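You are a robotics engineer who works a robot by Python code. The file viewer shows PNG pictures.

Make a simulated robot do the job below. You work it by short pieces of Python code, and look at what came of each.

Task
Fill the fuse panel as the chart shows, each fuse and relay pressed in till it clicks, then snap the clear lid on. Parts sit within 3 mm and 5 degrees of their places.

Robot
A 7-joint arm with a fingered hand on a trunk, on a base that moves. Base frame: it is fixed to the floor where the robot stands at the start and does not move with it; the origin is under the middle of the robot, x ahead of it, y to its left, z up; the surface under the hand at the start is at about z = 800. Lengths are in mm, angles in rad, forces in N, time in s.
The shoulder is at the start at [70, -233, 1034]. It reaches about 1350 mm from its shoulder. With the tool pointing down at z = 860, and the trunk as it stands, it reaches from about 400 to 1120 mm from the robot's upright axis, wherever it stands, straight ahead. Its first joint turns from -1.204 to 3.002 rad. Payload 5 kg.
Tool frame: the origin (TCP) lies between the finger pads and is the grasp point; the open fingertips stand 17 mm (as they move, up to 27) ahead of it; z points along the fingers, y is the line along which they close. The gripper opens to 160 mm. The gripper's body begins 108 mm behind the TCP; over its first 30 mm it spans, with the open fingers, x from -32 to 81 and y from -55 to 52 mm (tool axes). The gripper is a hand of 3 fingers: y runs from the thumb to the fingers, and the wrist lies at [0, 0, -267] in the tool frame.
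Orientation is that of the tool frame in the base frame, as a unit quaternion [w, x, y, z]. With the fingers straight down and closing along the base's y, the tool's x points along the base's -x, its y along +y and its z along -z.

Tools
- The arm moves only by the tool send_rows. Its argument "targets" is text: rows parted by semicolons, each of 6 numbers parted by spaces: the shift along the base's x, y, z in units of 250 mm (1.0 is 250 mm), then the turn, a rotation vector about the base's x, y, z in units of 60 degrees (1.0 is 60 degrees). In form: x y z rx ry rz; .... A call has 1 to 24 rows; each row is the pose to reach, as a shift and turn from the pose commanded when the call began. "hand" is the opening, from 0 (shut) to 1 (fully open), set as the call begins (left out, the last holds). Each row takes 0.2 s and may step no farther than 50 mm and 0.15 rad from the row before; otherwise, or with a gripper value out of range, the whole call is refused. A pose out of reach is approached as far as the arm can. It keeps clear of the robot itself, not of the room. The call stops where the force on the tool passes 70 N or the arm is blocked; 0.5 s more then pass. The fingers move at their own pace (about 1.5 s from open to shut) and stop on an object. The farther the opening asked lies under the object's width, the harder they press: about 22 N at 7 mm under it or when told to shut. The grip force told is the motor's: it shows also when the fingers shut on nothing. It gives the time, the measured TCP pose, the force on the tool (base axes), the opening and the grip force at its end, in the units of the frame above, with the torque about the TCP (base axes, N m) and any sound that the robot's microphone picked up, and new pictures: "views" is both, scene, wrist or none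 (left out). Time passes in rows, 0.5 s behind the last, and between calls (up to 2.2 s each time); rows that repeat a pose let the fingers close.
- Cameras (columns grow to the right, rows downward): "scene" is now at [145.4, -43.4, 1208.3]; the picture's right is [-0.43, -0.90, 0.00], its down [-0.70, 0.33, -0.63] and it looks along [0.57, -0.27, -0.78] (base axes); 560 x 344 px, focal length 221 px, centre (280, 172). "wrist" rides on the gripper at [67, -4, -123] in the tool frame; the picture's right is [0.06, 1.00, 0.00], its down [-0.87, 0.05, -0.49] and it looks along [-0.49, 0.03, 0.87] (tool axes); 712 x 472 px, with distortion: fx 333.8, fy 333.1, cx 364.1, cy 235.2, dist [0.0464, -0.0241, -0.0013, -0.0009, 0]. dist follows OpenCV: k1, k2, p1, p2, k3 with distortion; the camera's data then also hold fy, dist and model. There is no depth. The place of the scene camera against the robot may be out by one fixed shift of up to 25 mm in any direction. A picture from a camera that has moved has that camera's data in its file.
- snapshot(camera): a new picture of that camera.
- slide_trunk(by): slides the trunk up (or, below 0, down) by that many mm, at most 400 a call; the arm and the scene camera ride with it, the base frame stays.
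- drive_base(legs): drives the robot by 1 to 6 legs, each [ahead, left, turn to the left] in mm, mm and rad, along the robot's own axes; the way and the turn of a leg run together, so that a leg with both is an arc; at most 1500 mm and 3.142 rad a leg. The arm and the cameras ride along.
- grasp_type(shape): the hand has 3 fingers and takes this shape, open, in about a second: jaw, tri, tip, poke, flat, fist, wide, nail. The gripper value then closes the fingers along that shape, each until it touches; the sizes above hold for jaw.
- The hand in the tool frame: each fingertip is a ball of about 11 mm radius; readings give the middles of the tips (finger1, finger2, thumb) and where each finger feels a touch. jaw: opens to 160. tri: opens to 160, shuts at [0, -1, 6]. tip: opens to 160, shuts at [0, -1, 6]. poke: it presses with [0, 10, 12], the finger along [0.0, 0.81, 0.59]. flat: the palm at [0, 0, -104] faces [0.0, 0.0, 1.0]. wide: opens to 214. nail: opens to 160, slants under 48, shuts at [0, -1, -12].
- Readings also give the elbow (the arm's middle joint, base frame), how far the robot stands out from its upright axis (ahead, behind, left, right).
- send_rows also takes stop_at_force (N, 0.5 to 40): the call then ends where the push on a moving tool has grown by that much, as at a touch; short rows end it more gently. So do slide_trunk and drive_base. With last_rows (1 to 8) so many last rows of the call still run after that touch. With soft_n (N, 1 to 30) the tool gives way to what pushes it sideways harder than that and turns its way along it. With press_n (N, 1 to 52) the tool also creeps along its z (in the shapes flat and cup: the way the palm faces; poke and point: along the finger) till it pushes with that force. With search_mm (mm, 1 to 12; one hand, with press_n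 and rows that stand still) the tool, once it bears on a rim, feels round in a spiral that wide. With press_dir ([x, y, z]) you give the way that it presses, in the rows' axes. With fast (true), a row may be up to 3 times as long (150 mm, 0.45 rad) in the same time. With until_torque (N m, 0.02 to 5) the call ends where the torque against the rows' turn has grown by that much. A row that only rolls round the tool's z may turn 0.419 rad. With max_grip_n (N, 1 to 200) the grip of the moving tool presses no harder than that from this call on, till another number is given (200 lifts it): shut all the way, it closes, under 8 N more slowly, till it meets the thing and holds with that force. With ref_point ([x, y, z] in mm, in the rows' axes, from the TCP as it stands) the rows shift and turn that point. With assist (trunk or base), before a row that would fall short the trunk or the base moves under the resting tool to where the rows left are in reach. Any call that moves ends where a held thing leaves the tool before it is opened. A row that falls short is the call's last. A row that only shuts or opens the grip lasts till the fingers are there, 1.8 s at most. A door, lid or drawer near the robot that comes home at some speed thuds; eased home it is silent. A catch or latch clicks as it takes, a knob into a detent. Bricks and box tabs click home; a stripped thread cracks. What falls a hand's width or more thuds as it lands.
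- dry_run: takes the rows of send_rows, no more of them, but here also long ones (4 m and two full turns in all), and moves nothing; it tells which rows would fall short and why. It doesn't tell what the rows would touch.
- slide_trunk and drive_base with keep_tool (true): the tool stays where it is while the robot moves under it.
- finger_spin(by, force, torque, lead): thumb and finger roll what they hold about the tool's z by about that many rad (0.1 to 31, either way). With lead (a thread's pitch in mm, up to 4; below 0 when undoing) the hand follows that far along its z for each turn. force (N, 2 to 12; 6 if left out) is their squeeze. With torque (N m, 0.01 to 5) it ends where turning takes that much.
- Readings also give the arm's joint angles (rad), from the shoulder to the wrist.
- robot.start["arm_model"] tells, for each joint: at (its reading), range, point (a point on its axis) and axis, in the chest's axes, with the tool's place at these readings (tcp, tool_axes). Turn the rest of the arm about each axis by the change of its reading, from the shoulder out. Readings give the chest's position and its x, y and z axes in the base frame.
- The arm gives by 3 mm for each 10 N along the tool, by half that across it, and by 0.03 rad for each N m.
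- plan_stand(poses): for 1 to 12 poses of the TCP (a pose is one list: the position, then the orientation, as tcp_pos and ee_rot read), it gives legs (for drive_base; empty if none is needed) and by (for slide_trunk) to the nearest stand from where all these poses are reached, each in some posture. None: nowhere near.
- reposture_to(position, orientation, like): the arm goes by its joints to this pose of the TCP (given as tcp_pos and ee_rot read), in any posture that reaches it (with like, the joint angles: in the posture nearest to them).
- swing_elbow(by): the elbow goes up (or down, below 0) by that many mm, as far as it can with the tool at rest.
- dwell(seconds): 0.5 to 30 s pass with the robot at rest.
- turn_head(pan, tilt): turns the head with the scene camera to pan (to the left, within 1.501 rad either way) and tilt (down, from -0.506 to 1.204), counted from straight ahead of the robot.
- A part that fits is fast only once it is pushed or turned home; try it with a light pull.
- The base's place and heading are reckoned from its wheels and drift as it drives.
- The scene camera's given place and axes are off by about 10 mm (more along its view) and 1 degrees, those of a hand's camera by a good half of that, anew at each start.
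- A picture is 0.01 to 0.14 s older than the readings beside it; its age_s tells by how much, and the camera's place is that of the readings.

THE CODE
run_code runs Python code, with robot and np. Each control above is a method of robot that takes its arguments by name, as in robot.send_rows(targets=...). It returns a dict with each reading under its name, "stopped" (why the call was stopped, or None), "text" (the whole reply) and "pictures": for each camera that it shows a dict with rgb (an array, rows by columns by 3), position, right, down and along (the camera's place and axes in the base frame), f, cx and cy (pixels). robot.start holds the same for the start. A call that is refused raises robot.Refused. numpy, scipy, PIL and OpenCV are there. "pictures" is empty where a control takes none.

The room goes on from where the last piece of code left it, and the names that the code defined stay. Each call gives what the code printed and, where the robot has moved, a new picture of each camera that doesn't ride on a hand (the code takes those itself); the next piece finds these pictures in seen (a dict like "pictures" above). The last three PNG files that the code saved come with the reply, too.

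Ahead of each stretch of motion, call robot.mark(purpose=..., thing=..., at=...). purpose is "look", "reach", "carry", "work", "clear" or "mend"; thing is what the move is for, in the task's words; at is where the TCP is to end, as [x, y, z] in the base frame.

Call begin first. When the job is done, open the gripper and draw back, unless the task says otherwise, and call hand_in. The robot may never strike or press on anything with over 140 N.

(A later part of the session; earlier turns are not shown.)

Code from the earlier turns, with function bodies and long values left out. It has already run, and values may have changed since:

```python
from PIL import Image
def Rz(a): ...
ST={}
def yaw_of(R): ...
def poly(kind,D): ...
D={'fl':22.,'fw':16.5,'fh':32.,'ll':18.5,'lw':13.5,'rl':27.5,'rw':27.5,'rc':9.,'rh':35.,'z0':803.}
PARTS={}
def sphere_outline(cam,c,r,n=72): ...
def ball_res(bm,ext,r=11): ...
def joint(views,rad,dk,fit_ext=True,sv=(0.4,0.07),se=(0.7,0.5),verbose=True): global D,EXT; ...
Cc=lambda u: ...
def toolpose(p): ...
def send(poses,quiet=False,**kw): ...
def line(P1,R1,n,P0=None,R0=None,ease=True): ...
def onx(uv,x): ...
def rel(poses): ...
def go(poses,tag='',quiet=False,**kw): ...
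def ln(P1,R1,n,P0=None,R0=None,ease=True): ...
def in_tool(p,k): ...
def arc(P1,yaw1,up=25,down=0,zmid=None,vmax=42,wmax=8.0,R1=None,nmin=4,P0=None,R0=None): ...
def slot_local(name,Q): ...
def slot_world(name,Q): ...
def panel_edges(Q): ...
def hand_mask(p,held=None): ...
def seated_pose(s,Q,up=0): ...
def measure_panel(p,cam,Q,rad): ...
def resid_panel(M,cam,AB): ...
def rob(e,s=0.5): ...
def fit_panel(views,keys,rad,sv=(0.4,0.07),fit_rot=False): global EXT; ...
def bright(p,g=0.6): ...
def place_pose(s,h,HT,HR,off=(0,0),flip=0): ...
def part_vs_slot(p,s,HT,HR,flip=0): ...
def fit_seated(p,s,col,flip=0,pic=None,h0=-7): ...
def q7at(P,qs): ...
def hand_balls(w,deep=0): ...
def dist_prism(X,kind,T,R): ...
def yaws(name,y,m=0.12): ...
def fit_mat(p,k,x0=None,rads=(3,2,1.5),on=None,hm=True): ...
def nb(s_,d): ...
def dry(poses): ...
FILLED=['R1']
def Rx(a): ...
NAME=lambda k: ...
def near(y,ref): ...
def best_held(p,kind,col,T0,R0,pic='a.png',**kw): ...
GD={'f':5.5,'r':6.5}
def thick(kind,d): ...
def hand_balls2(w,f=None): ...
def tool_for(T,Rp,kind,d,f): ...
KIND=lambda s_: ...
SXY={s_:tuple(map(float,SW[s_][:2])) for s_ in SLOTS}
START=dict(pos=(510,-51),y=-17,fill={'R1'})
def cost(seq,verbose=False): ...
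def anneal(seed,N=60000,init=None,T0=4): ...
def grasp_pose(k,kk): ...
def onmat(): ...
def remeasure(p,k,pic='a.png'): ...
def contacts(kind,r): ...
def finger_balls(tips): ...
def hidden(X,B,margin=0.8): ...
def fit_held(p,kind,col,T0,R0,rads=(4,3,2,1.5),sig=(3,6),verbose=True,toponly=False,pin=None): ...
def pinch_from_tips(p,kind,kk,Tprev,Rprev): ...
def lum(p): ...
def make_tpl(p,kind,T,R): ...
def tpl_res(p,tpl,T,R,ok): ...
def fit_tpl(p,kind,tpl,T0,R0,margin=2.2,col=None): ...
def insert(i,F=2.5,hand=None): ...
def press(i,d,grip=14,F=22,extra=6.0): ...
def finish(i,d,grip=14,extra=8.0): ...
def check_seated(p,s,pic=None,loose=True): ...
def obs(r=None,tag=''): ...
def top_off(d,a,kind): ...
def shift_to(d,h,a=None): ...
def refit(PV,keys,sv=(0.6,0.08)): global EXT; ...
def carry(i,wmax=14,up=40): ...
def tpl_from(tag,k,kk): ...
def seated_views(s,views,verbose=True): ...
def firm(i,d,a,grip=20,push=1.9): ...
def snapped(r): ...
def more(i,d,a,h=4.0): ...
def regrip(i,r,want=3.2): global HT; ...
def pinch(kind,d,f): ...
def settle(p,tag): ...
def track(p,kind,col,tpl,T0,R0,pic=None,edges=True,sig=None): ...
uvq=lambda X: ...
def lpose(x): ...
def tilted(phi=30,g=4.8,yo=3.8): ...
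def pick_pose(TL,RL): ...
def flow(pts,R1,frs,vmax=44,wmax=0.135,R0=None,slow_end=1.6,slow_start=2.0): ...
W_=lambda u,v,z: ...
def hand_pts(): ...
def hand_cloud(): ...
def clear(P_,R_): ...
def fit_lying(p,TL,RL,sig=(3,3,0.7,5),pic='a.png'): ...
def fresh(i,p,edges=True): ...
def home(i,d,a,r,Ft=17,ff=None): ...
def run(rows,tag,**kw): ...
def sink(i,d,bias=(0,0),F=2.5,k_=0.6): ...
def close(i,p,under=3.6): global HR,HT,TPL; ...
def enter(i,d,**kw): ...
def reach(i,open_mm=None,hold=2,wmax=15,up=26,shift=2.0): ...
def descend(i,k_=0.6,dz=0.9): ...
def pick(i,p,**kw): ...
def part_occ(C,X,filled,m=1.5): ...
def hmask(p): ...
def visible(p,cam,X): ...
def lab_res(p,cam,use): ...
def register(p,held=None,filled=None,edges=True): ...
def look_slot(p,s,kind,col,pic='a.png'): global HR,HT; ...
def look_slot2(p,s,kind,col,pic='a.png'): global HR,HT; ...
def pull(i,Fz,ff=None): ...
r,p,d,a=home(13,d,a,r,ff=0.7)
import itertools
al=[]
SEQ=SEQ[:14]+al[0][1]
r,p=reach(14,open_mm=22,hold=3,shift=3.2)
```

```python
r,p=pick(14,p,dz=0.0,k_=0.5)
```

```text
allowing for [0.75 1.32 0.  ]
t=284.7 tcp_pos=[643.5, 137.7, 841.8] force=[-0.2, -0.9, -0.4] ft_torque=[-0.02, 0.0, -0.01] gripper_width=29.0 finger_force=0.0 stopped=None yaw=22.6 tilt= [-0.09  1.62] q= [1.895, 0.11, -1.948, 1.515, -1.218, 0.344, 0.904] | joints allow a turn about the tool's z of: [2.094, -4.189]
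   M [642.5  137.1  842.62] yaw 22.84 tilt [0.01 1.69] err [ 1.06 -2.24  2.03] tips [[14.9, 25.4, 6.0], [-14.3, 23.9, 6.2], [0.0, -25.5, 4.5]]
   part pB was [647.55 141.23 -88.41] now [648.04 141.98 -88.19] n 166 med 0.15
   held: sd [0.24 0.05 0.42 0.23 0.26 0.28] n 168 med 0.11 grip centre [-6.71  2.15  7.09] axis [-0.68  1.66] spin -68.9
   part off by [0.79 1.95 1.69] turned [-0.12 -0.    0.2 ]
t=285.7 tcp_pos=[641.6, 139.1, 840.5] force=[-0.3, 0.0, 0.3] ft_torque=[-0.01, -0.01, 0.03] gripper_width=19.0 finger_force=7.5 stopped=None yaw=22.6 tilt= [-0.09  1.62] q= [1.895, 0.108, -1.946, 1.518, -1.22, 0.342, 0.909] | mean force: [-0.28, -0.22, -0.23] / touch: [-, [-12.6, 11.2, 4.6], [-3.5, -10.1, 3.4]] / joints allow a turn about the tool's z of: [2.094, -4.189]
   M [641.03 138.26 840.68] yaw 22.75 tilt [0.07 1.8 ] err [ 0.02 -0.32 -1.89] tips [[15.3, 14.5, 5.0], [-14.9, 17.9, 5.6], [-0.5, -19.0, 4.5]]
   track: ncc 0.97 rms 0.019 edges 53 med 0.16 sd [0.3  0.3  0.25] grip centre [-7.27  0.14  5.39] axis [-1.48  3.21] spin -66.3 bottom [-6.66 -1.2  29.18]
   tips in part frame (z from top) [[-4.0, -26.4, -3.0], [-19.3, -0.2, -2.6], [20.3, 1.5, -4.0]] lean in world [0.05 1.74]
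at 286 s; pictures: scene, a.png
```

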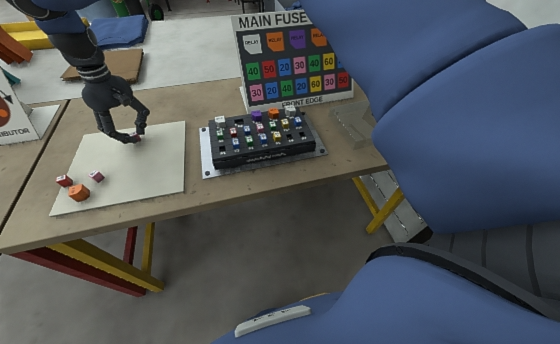

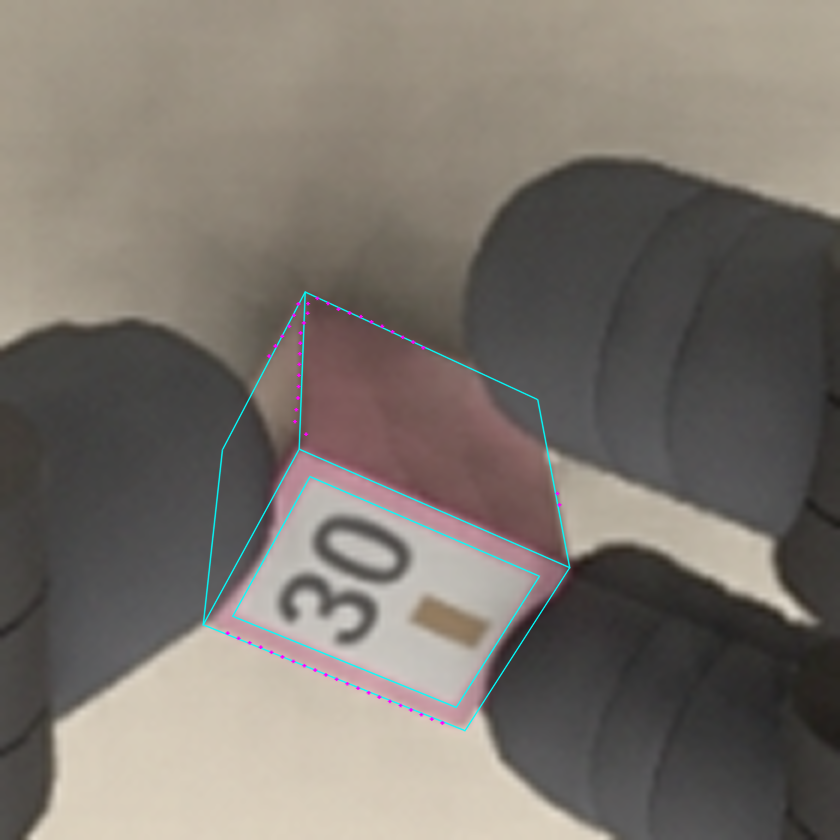

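```python
r,p,d,a=carry(14)
```

```text
carry pB 16 rows, step 45 mm 0.17 rad
t=289.4 tcp_pos=[375.1, -262.4, 886.8] force=[-0.2, -0.1, 0.0] ft_torque=[0.0, 0.05, -0.01] gripper_width=17.6 finger_force=7.7 stopped=None yaw=96.3 tilt= [-3.3   1.11] q= [2.232, 0.916, -2.176, 2.271, -1.288, 0.314, -0.518] | touch: [-, [-11.7, 10.3, 6.5], [-4.0, -9.8, 3.8]] / joints allow a turn about the tool's z of: [3.491, -2.443]
   M [ 374.12 -262.96  886.88] yaw 96.33 tilt [-3.35  1.19] err [-0.08  0.48 -1.76] tips [[15.2, 12.8, 3.3], [-15.4, 19.0, 6.2], [-0.5, -19.0, 4.5]]
   track: ncc 0.97 rms 0.024 edges 46 med 0.31 sd [0.32 0.31 0.29] grip centre [-7.2   0.46  5.45] axis [-2.26  4.25] spin -65.9 bottom [-6.26 -1.31 29.2 ]
   vs F6 d [-0.16 -0.85  6.17] ang [-0.25 -1.21 -0.68] n 49 ['F3', 'F4', 'F7', 'F13', 'F14', 'R4', 'R5'] rms 0.060 dv [ 0.51 -0.47 -0.79 -0.    0.07 -0.01]
   tips in part frame (z from top) [[-1.9, -25.5, -1.4], [-20.3, -0.1, -2.7], [20.5, 1.9, -4.4]] lean in world [-1.08  0.6 ]
at 289 s; pictures: scene, a.png
```

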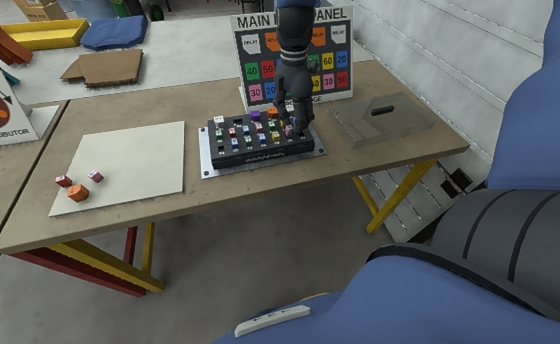

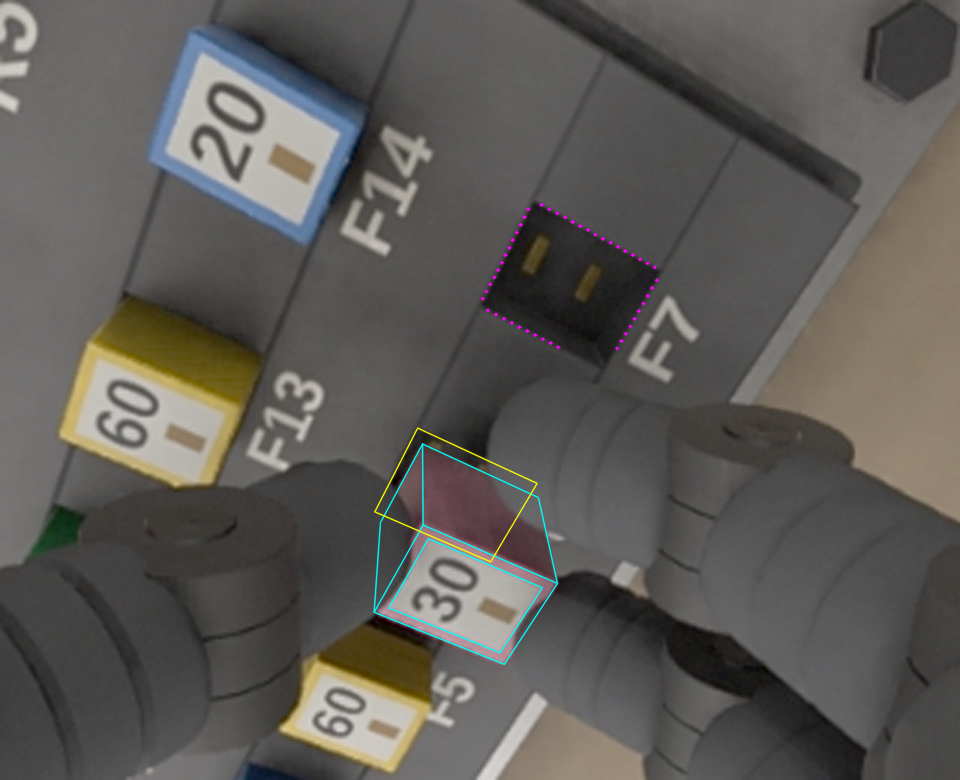

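```python
r,p,d,a=enter(14,d,k_=0.2)
```

```text
allowing for [-0.02  0.1  -0.  ]
t=291.0 tcp_pos=[375.4, -260.9, 877.3] force=[0.8, -1.4, 2.3] ft_torque=[-0.04, -0.02, -0.03] gripper_width=16.6 finger_force=8.6 stopped=stopped in row 4: the force on the tool changed by as much as was asked; the commanded pose now lies on the row's line, as far along as the tool got yaw=96.4 tilt= [-3.32  1.27] q= [2.213, 0.915, -2.176, 2.271, -1.279, 0.298, -0.515] | touch: [-, [-11.8, 10.1, 5.3], [-4.3, -10.0, 4.4]] / joints allow a turn about the tool's z of: [3.491, -2.443] / stopped in row 4: the force on the tool changed by as much as was asked; the commanded pose now lies on the row's line, as far along as the tool got
   M [ 374.35 -261.8   877.61] yaw 96.30 tilt [-3.43  1.38] err [0.32 1.2  1.94] tips [[15.2, 12.3, 3.9], [-14.8, 17.7, 6.5], [-0.5, -19.0, 4.5]]
   track: ncc 0.93 rms 0.022 edges 0 med 0.00 sd [0.48 0.54 0.5 ] grip centre [-7.3  -0.11  5.47] axis [-2.66  1.85] spin -65.9 bottom [-6.19 -0.88 29.27]
   vs F6 d [-0.18  0.36 -2.98] ang [-1.49  0.92 -0.65] n 46 ['F3', 'F4', 'F5', 'F7', 'F13', 'F14', 'R4', 'R5'] rms 0.061 dv [-0.04 -0.21 -0.96  0.08  0.06 -0.04]
   tips in part frame (z from top) [[-2.1, -25.6, -2.7], [-19.3, -0.4, -3.7], [20.0, 1.5, -3.6]] lean in world [1.32 1.15]
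   top off [0.25 1.07]
t=292.2 tcp_pos=[375.9, -262.1, 874.7] force=[-0.2, 3.1, 6.3] ft_torque=[0.09, -0.01, -0.01] gripper_width=12.7 finger_force=20.0 stopped=None yaw=96.4 tilt= [-3.32  1.27] q= [2.208, 0.918, -2.178, 2.267, -1.278, 0.293, -0.522] | touch: [-, [-11.8, 11.3, 5.9], [-3.8, -8.2, 3.7]] / joints allow a turn about the tool's z of: [3.491, -2.443]
   M [ 375.7  -262.42  874.71] yaw 96.40 tilt [-3.43  1.38] err [0.1  1.18 1.81] tips [[14.5, 2.8, 1.2], [-15.1, 18.7, 6.7], [-0.2, -16.7, 3.1]]
   track: ncc 0.89 rms 0.016 edges 0 med 0.00 sd [0.45 0.55 0.5 ] grip centre [-7.34  2.15  4.88] axis [-1.66  5.  ] spin -65.9 bottom [-6.65  0.08 28.62]
   vs F6 d [-0.29 -0.16 -5.32] ang [ 0.75 -1.51 -0.6 ] n 46 ['F3', 'F4', 'F5', 'F7', 'F14', 'R4', 'R5'] rms 0.072 dv [ 0.6  -0.58 -0.85  0.01  0.06  0.01]
   tips in part frame (z from top) [[8.6, -20.2, -0.5], [-18.4, 0.3, -3.7], [20.2, 1.2, -3.7]] lean in world [-1.67 -0.27]
   top off [-1.01 -0.53]
at 292 s; pictures: scene, a.png
```

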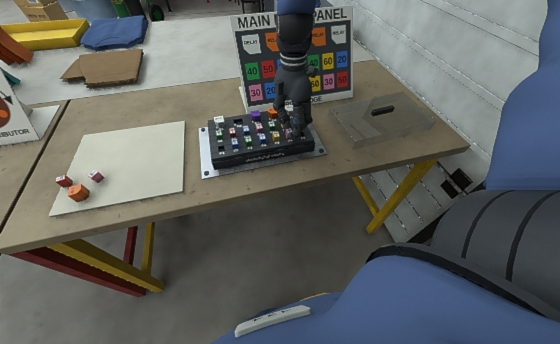

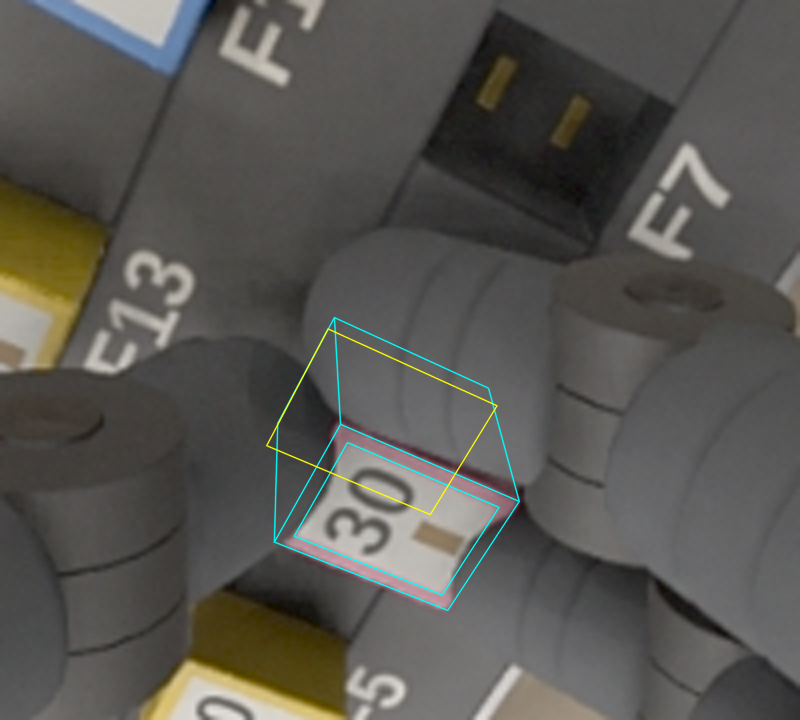

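```python
r,p,d,a=home(14,d,a,r,ff=0.5)
if snapped(r): pull(14,r['force'][2])
```

```text
t=293.1 tcp_pos=[377.5, -262.4, 868.4] force=[-2.0, 2.8, 12.4] ft_torque=[0.09, 0.12, 0.05] gripper_width=12.6 finger_force=19.8 stopped=None yaw=96.3 tilt= [-3.24  1.36] q= [2.194, 0.916, -2.178, 2.262, -1.272, 0.283, -0.525] | touch: [-, [-11.9, 12.7, 5.9], [-3.3, -6.8, 5.3]] / joints allow a turn about the tool's z of: [3.491, -2.443] / heard: snap
   M [ 376.75 -262.97  869.37] yaw 96.41 tilt [-3.46  1.47] err [0.3  0.57 4.04] tips [[14.5, 2.8, 1.2], [-15.1, 19.7, 6.5], [-0.3, -15.0, 3.0]]
   track: ncc 0.89 rms 0.019 edges 0 med 0.00 sd [0.51 0.63 0.53] grip centre [-7.34  2.92  4.32] axis [-2.25  3.75] spin -65.3 bottom [-6.4   1.36 28.09]
   vs F6 d [ -0.08  -0.08 -11.14] ang [-0.21 -0.53 -1.18] n 42 ['F3', 'F4', 'F5', 'F14', 'R4', 'R5'] rms 0.074 dv [-0.05 -0.45  0.49 -0.01  0.08  0.01]
   tips in part frame (z from top) [[9.4, -19.8, -1.4], [-18.6, 0.0, -4.4], [19.3, 1.1, -3.7]] lean in world [-0.44  0.36]
   top off [-0.34  0.02]
t=293.9 tcp_pos=[377.2, -264.8, 870.5] force=[0.1, 2.0, -7.6] ft_torque=[-0.04, 0.0, 0.01] gripper_width=10.5 finger_force=19.6 stopped=None yaw=96.3 tilt= [-3.47  1.27] q= [2.197, 0.916, -2.173, 2.265, -1.279, 0.288, -0.52] | touch: [-, [-12.9, 12.9, 6.0], [-3.9, -8.3, 5.6]] / joints allow a turn about the tool's z of: [3.491, -2.443]
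   M [ 376.48 -264.13  871.1 ] yaw 96.39 tilt [-3.54  1.32] err [-0.41 -0.91 -7.73] tips [[15.4, 2.5, 0.6], [-15.1, 18.7, 7.4], [0.2, -16.1, 4.6]]
   track: ncc 0.82 rms 0.024 edges 0 med 0.00 sd [0.5  0.67 0.59] grip centre [-7.24  2.25  6.19] axis [-1.05  3.42] spin -65.7 bottom [-6.8   0.82 29.98]
   vs F6 d [ -0.1   -0.37 -10.6 ] ang [ 0.59  0.27 -0.84] n 39 ['F3', 'F4', 'F5', 'F14', 'R4', 'R5'] rms 0.074 dv [0.13 0.37 0.13 0.   0.05 0.03]
SEATED F6 lean [ 0.59  0.27 -0.84] top off [ 0.03 -0.65]
at 294 s; pictures: scene, a.png
```

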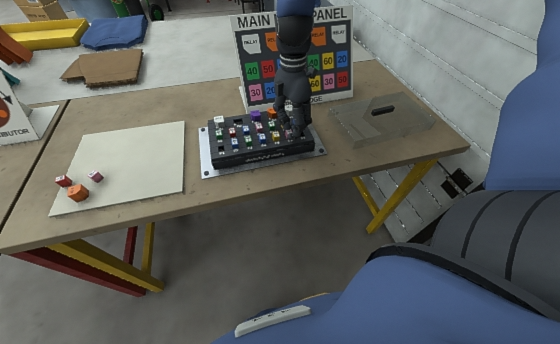

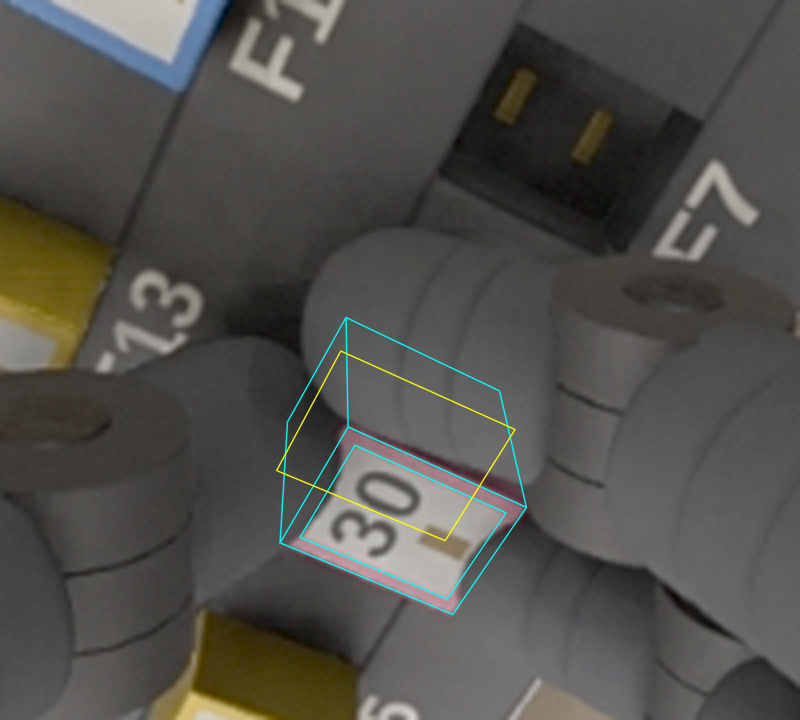

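```python
r,p=reach(15,open_mm=23,hold=3,shift=2.6)
for k in ('RoB','rB'): 
    try: remeasure(p,k,None)
    except Exception as e: print(k,e)
Image.fromarray(p['rgb']).save('b.png')
```

```text
reach pA 19 rows, step 45 mm 0.17 rad
t=298.8 tcp_pos=[532.9, 258.1, 877.6] force=[-0.2, 0.4, 0.1] ft_torque=[-0.01, -0.01, 0.01] gripper_width=24.2 finger_force=0.2 stopped=None yaw=-169.1 tilt= [ 1.17 -1.39] q= [2.094, -0.094, -2.021, 1.674, -1.049, 0.447, -1.672] | joints allow a turn about the tool's z of: [4.712, -1.571]
   M [532.32 256.91 877.67] yaw -169.03 tilt [ 0.99 -1.42] err [-1.1  -0.3   4.08] tips [[14.1, 21.2, 5.9], [-15.2, 21.4, 6.2], [-0.5, -23.9, 3.3]]
   part pA was [540.91 258.29 121.81] now [539.45 259.73 122.62] n 145 med 0.19
   part RoB was [501.31 299.21  83.16] now [499.69 300.72  83.77] n 32 med 0.05
   part rB was [ 565.15  332.03 -103.33] now [566.27 333.33 -94.55] n 193 med 0.13
at 299 s; pictures: scene, a.png, b.png
```

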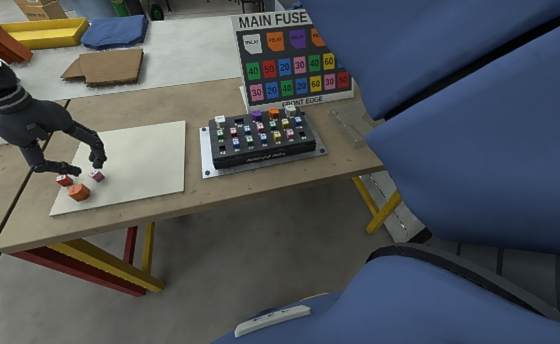

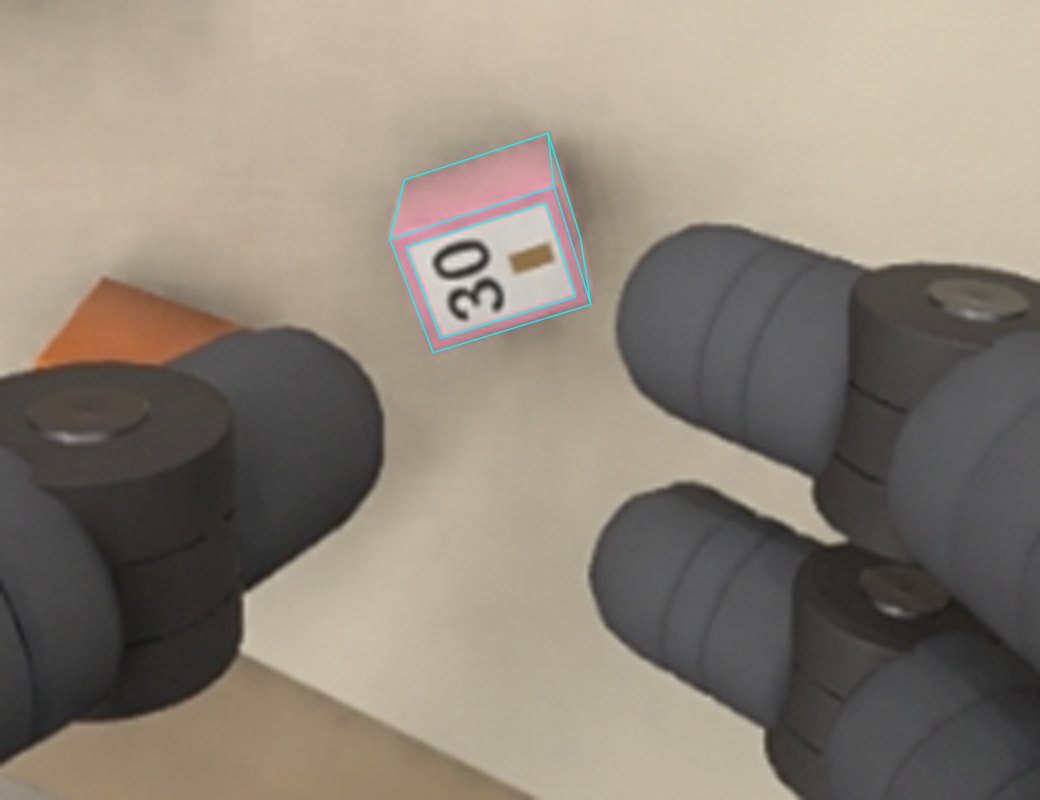

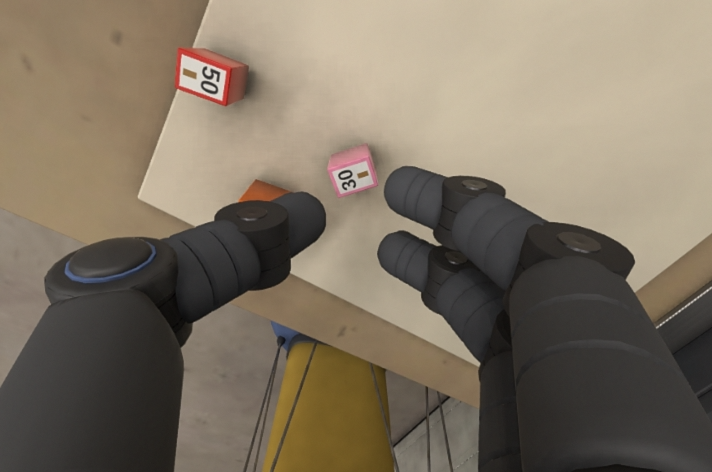

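```python
def descend(i,k_=0.6,dz=0.9,extra=12):
    k,s_,kk=SEQ[i]; G,R,y,w=grasp_pose(k,kk); G=G+[0,0,dz]; h=ST['M'][2]-G[2]
    dy=(yaw_of(R)-yaw_of(ST['MR'])+180)%360-180; Rk=Rz(dy if abs(dy)>1.5 else 0)@ST['MR']
    t,Rn,_=pinch(PARTS[k]['kind'],*kk); gl=np.array([0,0,poly(PARTS[k]['kind'],D)[1]-GD[PARTS[k]['kind']]]); c=t+Rn@gl; G=G+R@c-Rk@c+k_*ST['err']; print('   allowing for',k_*ST['err']); ST['err']=np.zeros(3)
    r,p=go([(G+[0,0,h*f],Rk) for f in (0.75,0.42,0.14,0.0)],'at '+k,hand=(w+extra)/160); remeasure(p,k); return r,p
r,p=pick(15,p,dz=1.2,k_=0.5,extra=10)
```

```text
allowing for [-0.55 -0.15  0.  ]
t=300.0 tcp_pos=[534.7, 258.9, 839.9] force=[0.4, 0.2, 0.3] ft_torque=[0.02, 0.03, 0.01] gripper_width=26.2 finger_force=0.0 stopped=None yaw=-169.1 tilt= [ 1.17 -1.39] q= [2.049, -0.108, -2.044, 1.667, -1.033, 0.403, -1.669] | joints allow a turn about the tool's z of: [4.712, -1.571]
   M [534.23 258.23 840.32] yaw -169.01 tilt [ 1.18 -1.39] err [ 2.82 -0.25 -1.48] tips [[15.1, 24.4, 6.6], [-15.0, 24.3, 5.6], [-0.2, -25.2, 4.8]]
   part pA was [539.45 259.73 122.62] now [540.38 259.6  122.83] n 182 med 0.14
   held: sd [0.19 0.05 0.4  0.22 0.24 0.27] n 183 med 0.10 grip centre [ 6.04 -0.3   5.5 ] axis [0.94 2.03] spin -111.8
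   part off by [-1.46 -0.5   0.1 ] turned [ 0.26 -0.23 -0.89]
t=301.1 tcp_pos=[534.6, 258.8, 839.9] force=[0.2, 0.0, 0.4] ft_torque=[0.03, 0.03, 0.0] gripper_width=16.1 finger_force=8.4 stopped=None yaw=-169.1 tilt= [ 1.17 -1.39] q= [2.049, -0.106, -2.044, 1.667, -1.033, 0.403, -1.669] | mean force: [0.09, -0.17, -0.23] / touch: [[11.9, 11.8, 6.4], -, [3.7, -9.0, 5.6]] / joints allow a turn about the tool's z of: [4.712, -1.571]
   M [534.12 258.1  840.27] yaw -169.02 tilt [ 1.18 -1.38] err [-0.1  -0.13 -0.05] tips [[15.2, 18.7, 5.6], [-15.4, 13.9, 4.4], [-0.2, -18.2, 4.0]]
   track: ncc 0.97 rms 0.022 edges 63 med 0.07 sd [0.21 0.28 0.2 ] grip centre [6.14 1.51 5.1 ] axis [1.1  3.48] spin -114.5 bottom [ 5.68  0.06 28.89]
   tips in part frame (z from top) [[-19.4, -1.1, -2.9], [-2.3, 24.7, -2.6], [20.6, -2.4, -3.8]] lean in world [ 0.57 -1.84]
at 301 s; pictures: scene, a.png
```

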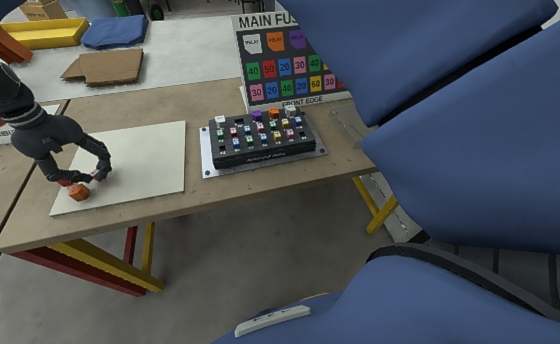

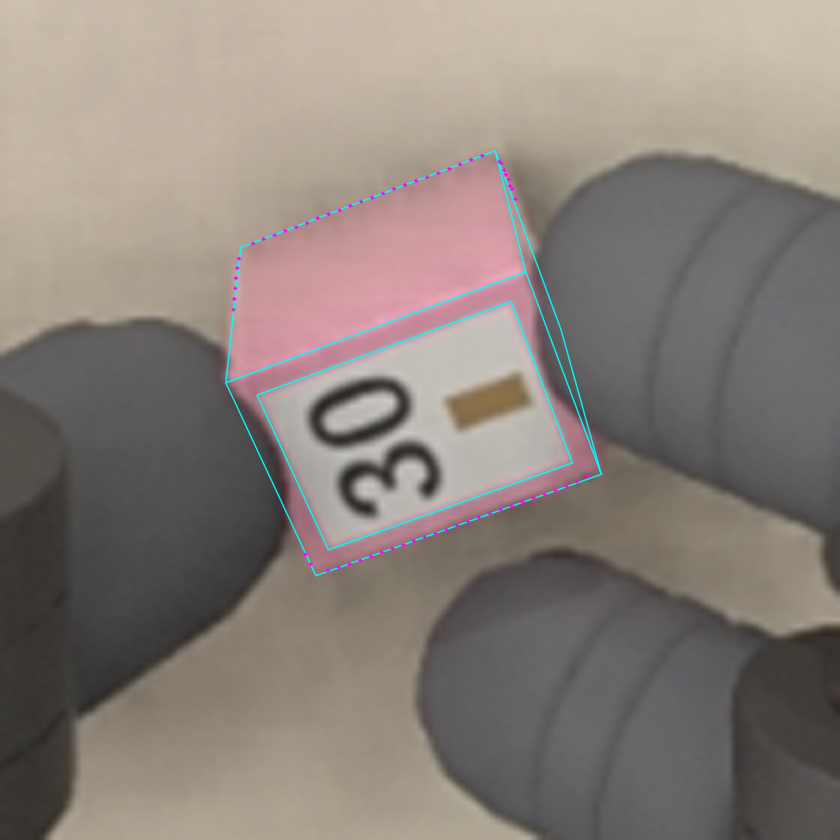

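```python
r,p,d,a=carry(15)
```

```text
carry pA 16 rows, step 39 mm 0.23 rad
t=305.4 tcp_pos=[435.4, -61.7, 886.2] force=[0.1, -0.2, 0.3] ft_torque=[0.0, -0.01, -0.02] gripper_width=14.9 finger_force=8.3 stopped=None yaw=48.4 tilt= [-3.57  1.53] q= [2.1, 0.536, -2.014, 2.154, -1.176, 0.351, 0.625] | touch: [[11.1, 11.4, 6.2], -, [3.7, -8.8, 4.6]] / joints allow a turn about the tool's z of: [2.269, -3.665]
   M [434.42 -61.72 886.65] yaw 48.38 tilt [-3.47  1.56] err [-2.6   0.38 -1.69] tips [[15.2, 18.7, 5.6], [-14.7, 13.1, 4.6], [-0.2, -18.2, 4.0]]
   track: ncc 0.94 rms 0.022 edges 62 med 0.16 sd [0.27 0.36 0.24] grip centre [6.4  1.58 4.89] axis [0.78 2.6 ] spin -114.7 bottom [ 6.08  0.5  28.7 ]
   vs F1 d [-3.74 -1.34  6.56] ang [0.05 1.08 0.1 ] n 86 ['F2', 'F9', 'F10', 'R2'] rms 0.113 dv [ 0.4  -0.43 -0.85  0.04 -0.06  0.04]
   tips in part frame (z from top) [[-19.2, -0.8, -3.4], [-1.6, 24.0, -3.1], [20.7, -2.3, -3.7]] lean in world [ 1.01 -0.36]
at 305 s; pictures: scene, a.png
```

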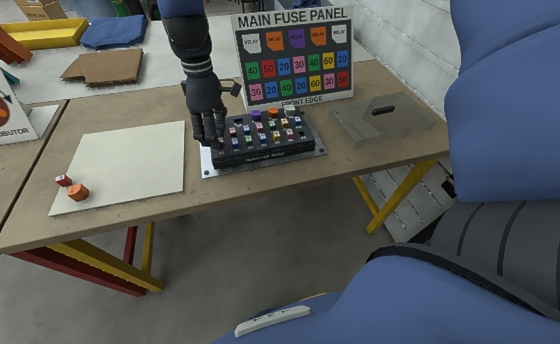

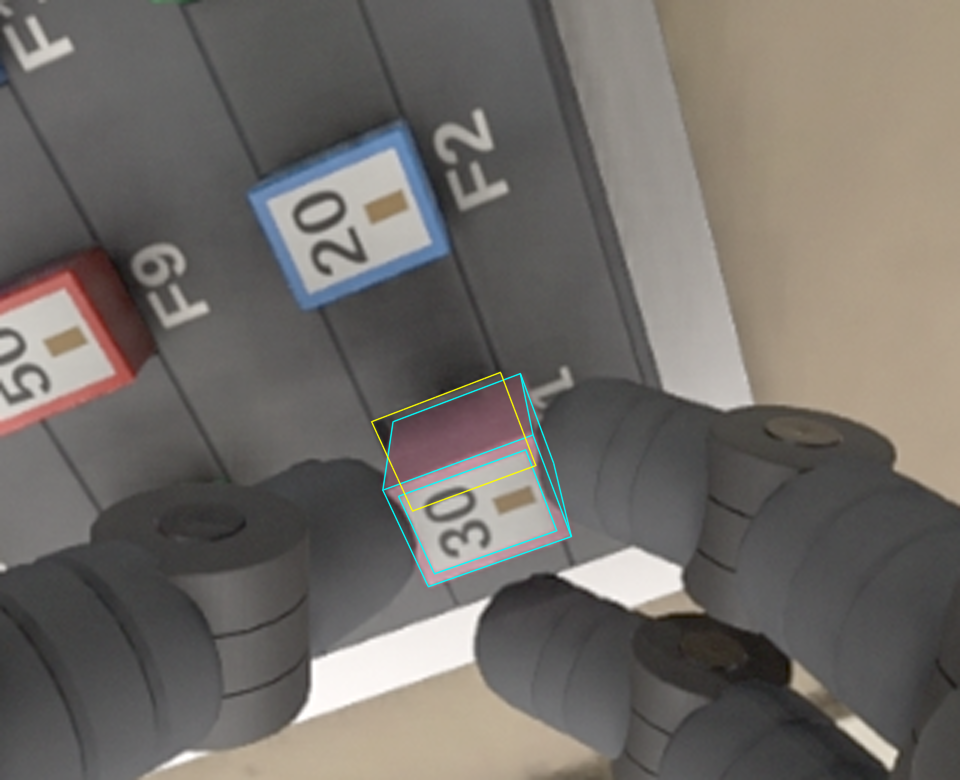

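```python
r,p,d,a=enter(15,d,k_=0.35,bias=(0,-0.5))
```

```text
allowing for [-0.91  0.13 -0.  ]
t=307.0 tcp_pos=[439.9, -61.8, 877.8] force=[0.6, 0.7, 1.1] ft_torque=[-0.03, -0.04, 0.03] gripper_width=15.0 finger_force=8.3 stopped=stopped in row 4: the force on the tool changed by as much as was asked; the commanded pose now lies on the row's line, as far along as the tool got yaw=48.4 tilt= [-3.57  1.53] q= [2.084, 0.534, -2.019, 2.143, -1.175, 0.339, 0.616] | touch: [[12.5, 12.0, 6.3], -, [4.7, -9.1, 4.5]] / joints allow a turn about the tool's z of: [2.269, -3.665] / stopped in row 4: the force on the tool changed by as much as was asked; the commanded pose now lies on the row's line, as far along as the tool got
   M [439.81 -61.52 878.76] yaw 48.39 tilt [-3.52  1.61] err [3.2  0.94 3.66] tips [[15.2, 18.7, 5.6], [-14.7, 13.1, 4.6], [-0.2, -18.2, 4.0]]
   track: ncc 0.96 rms 0.022 edges 0 med 0.00 sd [0.46 0.64 0.62] grip centre [6.4  1.51 4.75] axis [0.23 1.62] spin -114.6 bottom [ 6.3   0.84 28.57]
   vs F1 d [ 0.4   0.   -2.25] ang [-0.03  2.28 -0.01] n 85 ['F2', 'F9', 'F10', 'R2'] rms 0.127 dv [ 0.66 -1.38 -0.15  0.06 -0.05  0.05]
   tips in part frame (z from top) [[-19.3, -0.9, -3.9], [-1.8, 24.0, -3.2], [20.7, -2.2, -3.4]] lean in world [ 2.19 -0.64]
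   top off [1.49 0.02]
t=308.1 tcp_pos=[440.1, -62.0, 875.6] force=[-1.0, -0.1, 6.8] ft_torque=[-0.02, 0.08, -0.02] gripper_width=12.8 finger_force=19.4 stopped=None yaw=48.5 tilt= [-3.58  1.53] q= [2.079, 0.532, -2.021, 2.142, -1.173, 0.333, 0.616] | touch: [[11.9, 14.2, 5.8], -, [4.2, -6.9, 4.1]] / joints allow a turn about the tool's z of: [2.269, -3.665]
   M [438.33 -62.22 875.27] yaw 48.41 tilt [-3.59  1.55] err [-0.08  1.26  3.12] tips [[14.5, 19.4, 7.3], [-14.5, 2.8, 0.9], [0.4, -15.5, 2.9]]
   track: ncc 0.86 rms 0.031 edges 0 med 0.00 sd [0.49 0.64 0.69] grip centre [6.64 3.82 3.62] axis [1.44 6.14] spin -115.7 bottom [ 6.05  1.27 27.31]
   vs F1 d [-0.13 -0.1  -4.58] ang [-0.88 -2.3   1.03] n 87 ['F2', 'F9', 'F10', 'R2'] rms 0.138 dv [ 0.06 -0.7   0.36  0.03 -0.06  0.09]
   tips in part frame (z from top) [[-17.7, -0.3, -5.4], [10.3, 18.6, -1.5], [20.1, -2.7, -5.1]] lean in world [-1.95  1.49]
   top off [-1.23  0.32]
at 308 s; pictures: scene, a.png
```

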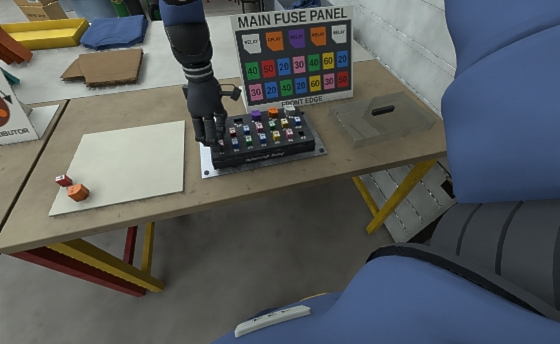

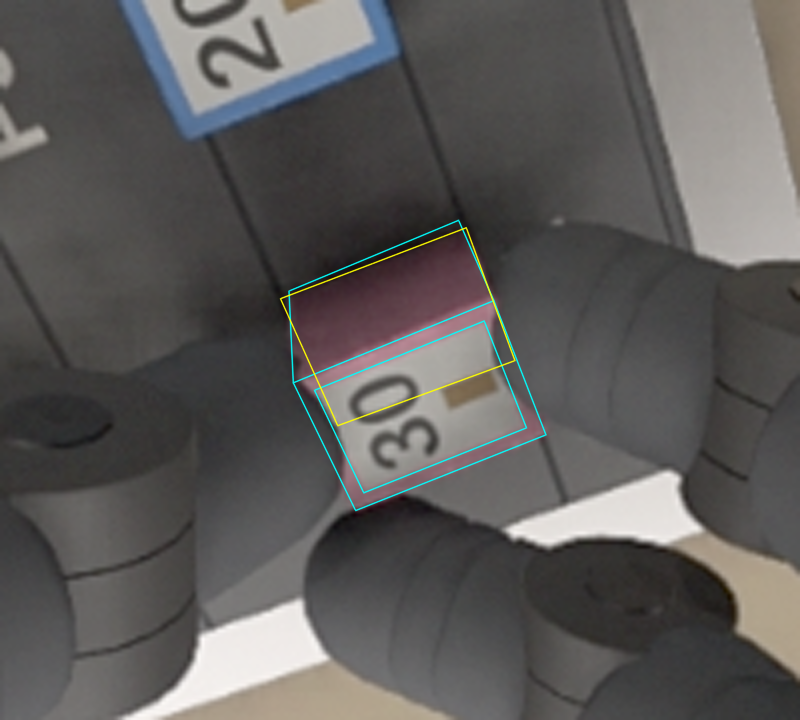

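```python
r,p,d,a=home(15,d,a,r,ff=0.6)
if snapped(r): pull(15,r['force'][2],ff=0.4)
```

```text
t=309.1 tcp_pos=[440.6, -63.2, 868.1] force=[-3.1, -0.8, 15.8] ft_torque=[-0.02, 0.14, -0.01] gripper_width=12.8 finger_force=20.1 stopped=None yaw=48.3 tilt= [-3.37  1.63] q= [2.066, 0.536, -2.025, 2.138, -1.169, 0.318, 0.611] | touch: [[11.7, 15.3, 5.7], -, [1.0, -7.2, 7.0]] / joints allow a turn about the tool's z of: [2.443, -3.665] / heard: snap
   M [440.28 -64.2  867.91] yaw 48.31 tilt [-3.36  1.61] err [ 1.01 -0.23  3.64] tips [[15.9, 21.8, 6.4], [-14.5, 2.8, 0.9], [0.0, -13.8, 3.9]]
   track: ncc 0.87 rms 0.030 edges 0 med 0.00 sd [0.46 0.6  0.66] grip centre [6.71 5.07 2.89] axis [1.28 5.38] spin -115.8 bottom [ 6.17  2.83 26.62]
   vs F1 d [  0.2   -0.27 -10.31] ang [-0.56 -1.74  1.09] n 83 ['F2', 'F9', 'F10', 'R2'] rms 0.146 dv [ 0.97 -0.15 -0.25  0.01 -0.04  0.07]
   tips in part frame (z from top) [[-19.3, -1.0, -5.3], [11.4, 18.1, -2.3], [19.7, -2.1, -6.5]] lean in world [-1.5   1.03]
   top off [-0.63  0.  ]
t=309.8 tcp_pos=[441.0, -63.3, 870.4] force=[-3.0, 0.1, -7.3] ft_torque=[0.03, 0.03, 0.0] gripper_width=10.9 finger_force=19.7 stopped=None yaw=48.5 tilt= [-3.27  1.67] q= [2.07, 0.538, -2.019, 2.143, -1.173, 0.319, 0.613] | touch: [[11.9, 15.7, 6.8], -, [3.8, -5.0, 4.6]] / joints allow a turn about the tool's z of: [2.443, -3.665]
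   M [440.34 -63.79 870.49] yaw 48.41 tilt [-3.26  1.82] err [ 0.09  0.54 -8.55] tips [[14.4, 22.6, 8.1], [-14.5, 2.8, 0.9], [0.0, -13.8, 3.9]]
   track: ncc 0.80 rms 0.026 edges 0 med 0.00 sd [0.47 0.59 0.62] grip centre [6.63 5.26 4.88] axis [0.6  5.66] spin -115.6 bottom [ 6.38  2.91 28.6 ]
   vs F1 d [  0.18  -0.17 -10.14] ang [-1.08 -1.74  0.94] n 85 ['F2', 'F9', 'F10', 'R2'] rms 0.144 dv [ 0.6  -0.43  0.03  0.03 -0.05  0.06]
SEATED F1 lean [-1.08 -1.74  0.94] top off [-0.66  0.35]
at 310 s; pictures: scene, a.png
```

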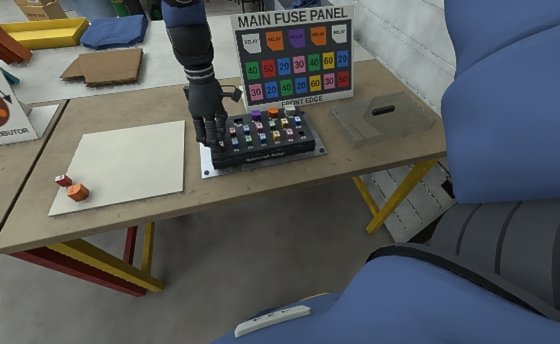

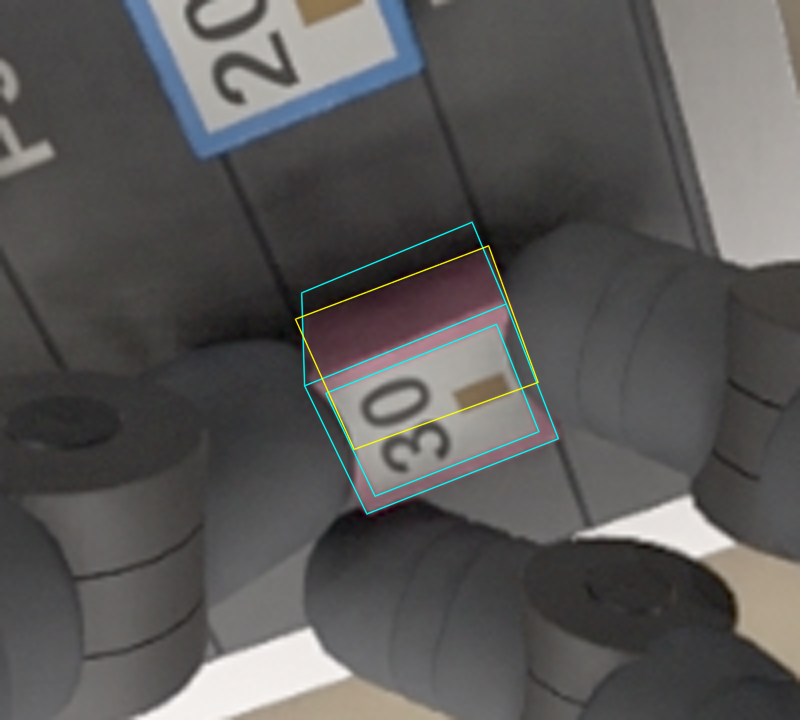

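```python
r,p=reach(16,open_mm=22,hold=3,shift=4.6)
```

```text
reach RoB 17 rows, step 43 mm 0.24 rad
t=314.2 tcp_pos=[513.1, 303.8, 879.6] force=[0.1, 0.4, 0.8] ft_torque=[-0.01, -0.01, 0.01] gripper_width=22.2 finger_force=0.0 stopped=None yaw=-168.1 tilt= [ 0.04 -1.49] q= [2.18, -0.197, -2.091, 1.653, -0.906, 0.546, -1.59] | joints allow a turn about the tool's z of: [4.712, -1.396]
   M [512.31 303.22 879.29] yaw -167.97 tilt [-0.09 -1.42] err [3.02 0.85 3.07] tips [[14.7, 21.1, 5.5], [-14.7, 20.7, 6.1], [0.4, -23.7, 4.7]]
   part RoB was [499.69 300.72  83.77] now [500.85 301.56  82.55] n 127 med 0.18
at 314 s; pictures: scene, a.png
```

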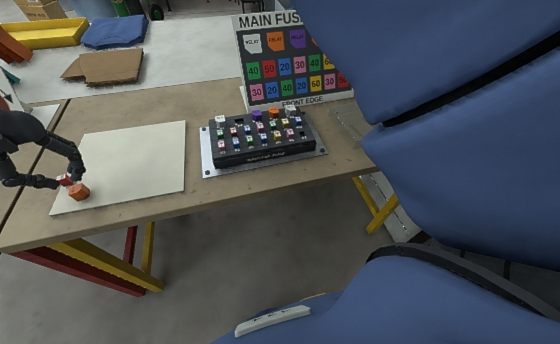

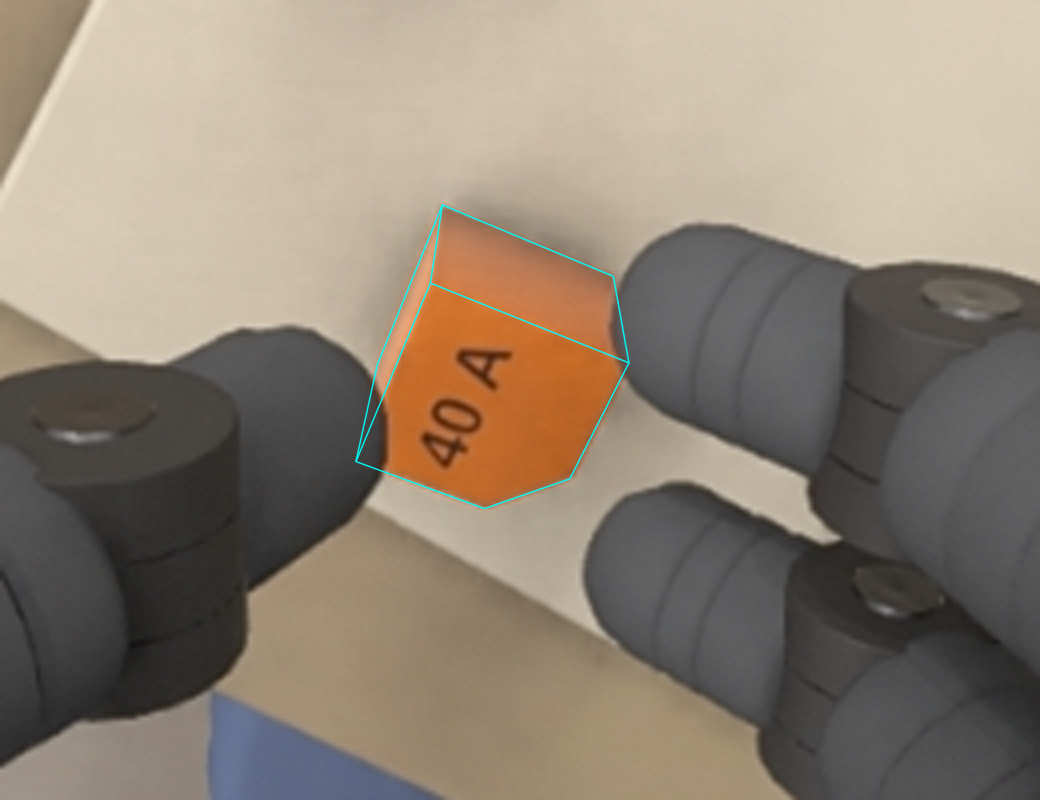

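```python
r,p=pick(16,p,dz=0.6,k_=0.35)
```

```text
allowing for [1.06 0.3  0.  ]
t=315.3 tcp_pos=[510.7, 304.0, 843.3] force=[-0.3, 0.3, -0.3] ft_torque=[0.02, -0.03, 0.02] gripper_width=34.9 finger_force=0.0 stopped=None yaw=-168.1 tilt= [-0.18 -1.63] q= [2.135, -0.209, -2.11, 1.658, -0.894, 0.497, -1.578] | joints allow a turn about the tool's z of: [4.712, -1.396]
   M [509.55 303.19 843.66] yaw -167.95 tilt [-0.1  -1.48] err [-1.95 -0.31 -0.19] tips [[14.5, 27.4, 6.2], [-15.5, 27.7, 6.5], [0.0, -28.7, 5.3]]
   part RoB was [500.85 301.56  82.55] now [501.1  301.06  82.92] n 193 med 0.26
   held: sd [0.17 0.06 0.28 0.2  0.22 0.21] n 194 med 0.14 grip centre [-8.16  0.21  5.12] axis [0.27 1.57] spin -70.8
   part off by [ 1.52  0.72 -0.28] turned [-0.01 -0.82  0.96]
t=316.6 tcp_pos=[510.7, 303.8, 843.5] force=[0.8, -0.2, 0.6] ft_torque=[-0.01, -0.01, 0.02] gripper_width=23.3 finger_force=7.8 stopped=None yaw=-167.9 tilt= [-0.07 -1.51] q= [2.135, -0.209, -2.11, 1.658, -0.894, 0.497, -1.578] | mean force: [-0.05, 0.03, -0.06] / touch: [-, [-11.6, 14.6, 6.2], [-3.6, -12.4, 3.4]] / joints allow a turn about the tool's z of: [4.712, -1.396]
   M [509.52 303.01 843.85] yaw -167.96 tilt [-0.08 -1.48] err [-0.03 -0.19  0.19] tips [[14.4, 16.6, 4.1], [-15.4, 23.4, 6.3], [0.1, -21.3, 3.6]]
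   track: ncc 0.94 rms 0.018 edges 73 med 0.14 sd [0.21 0.2  0.17] grip centre [-8.05  0.79  4.89] axis [-0.91  3.85] spin -68.6 bottom [-7.63 -0.99 31.27]
   tips in part frame (z from top) [[-6.4, -26.7, -4.0], [-23.8, -1.4, -5.3], [23.6, 0.5, -5.8]] lean in world [-0.   -2.48]
at 317 s; pictures: scene, a.png
```

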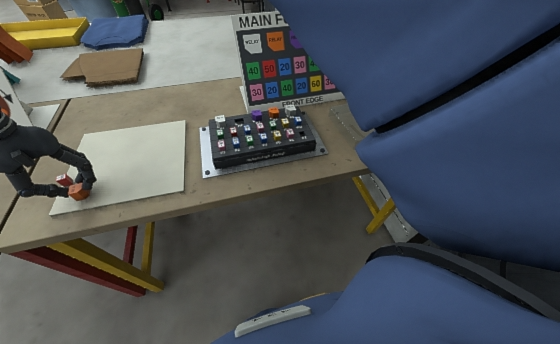

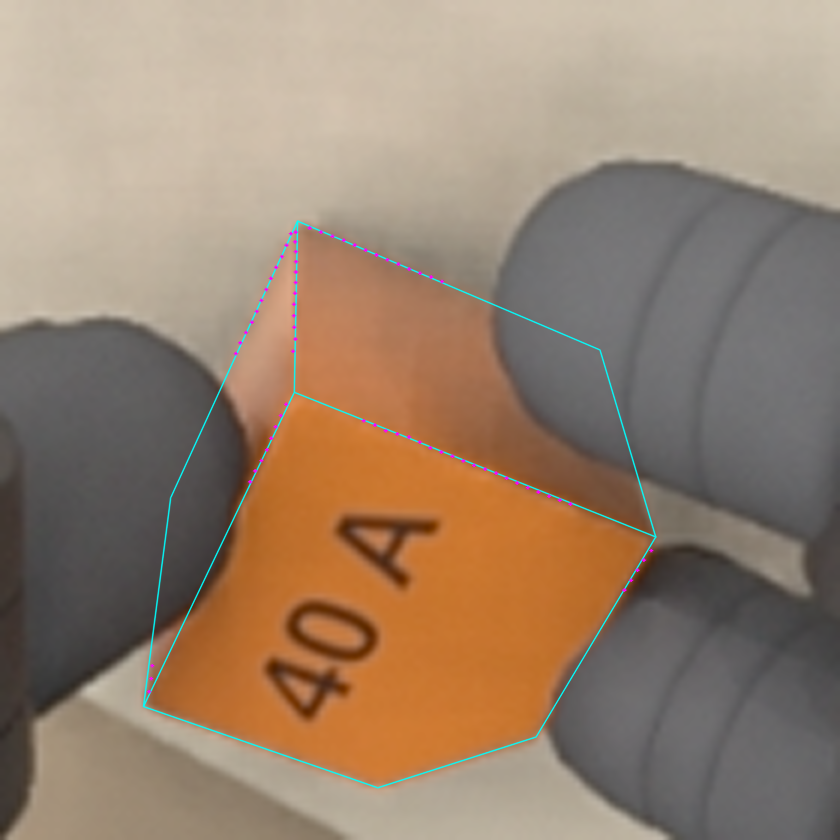

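```python
r,p,d,a=carry(16)
```

```text
carry RoB 16 rows, step 45 mm 0.21 rad
t=320.8 tcp_pos=[514.9, -164.5, 887.4] force=[-0.3, -0.3, -1.0] ft_torque=[0.01, 0.01, 0.01] gripper_width=22.4 finger_force=7.6 stopped=None yaw=94.5 tilt= [-3.91  0.66] q= [2.187, 0.578, -2.224, 1.97, -1.131, 0.419, -0.456] | touch: [-, [-12.0, 13.7, 6.6], [-3.5, -13.3, 4.1]] / joints allow a turn about the tool's z of: [3.491, -2.618]
   M [ 514.13 -164.6   888.22] yaw 94.45 tilt [-3.87  0.71] err [-0.46  0.71 -2.55] tips [[14.5, 15.3, 3.3], [-15.0, 22.0, 5.3], [0.5, -21.5, 3.6]]
   track: ncc 0.90 rms 0.023 edges 105 med 0.54 sd [0.25 0.25 0.21] grip centre [-8.16 -0.03  5.29] axis [-0.57  2.72] spin -68.5 bottom [-7.9  -1.29 31.7 ]
   vs R2 d [-0.51  0.95  4.52] ang [0.01 1.17 0.01] n 3 None rms 0.000 dv [0. 0. 0. 0. 0. 0.]
   tips in part frame (z from top) [[-5.8, -26.7, -3.0], [-23.0, -1.7, -4.4], [23.2, -0.2, -4.9]] lean in world [ 1.12 -0.35]
at 321 s; pictures: scene, a.png
```

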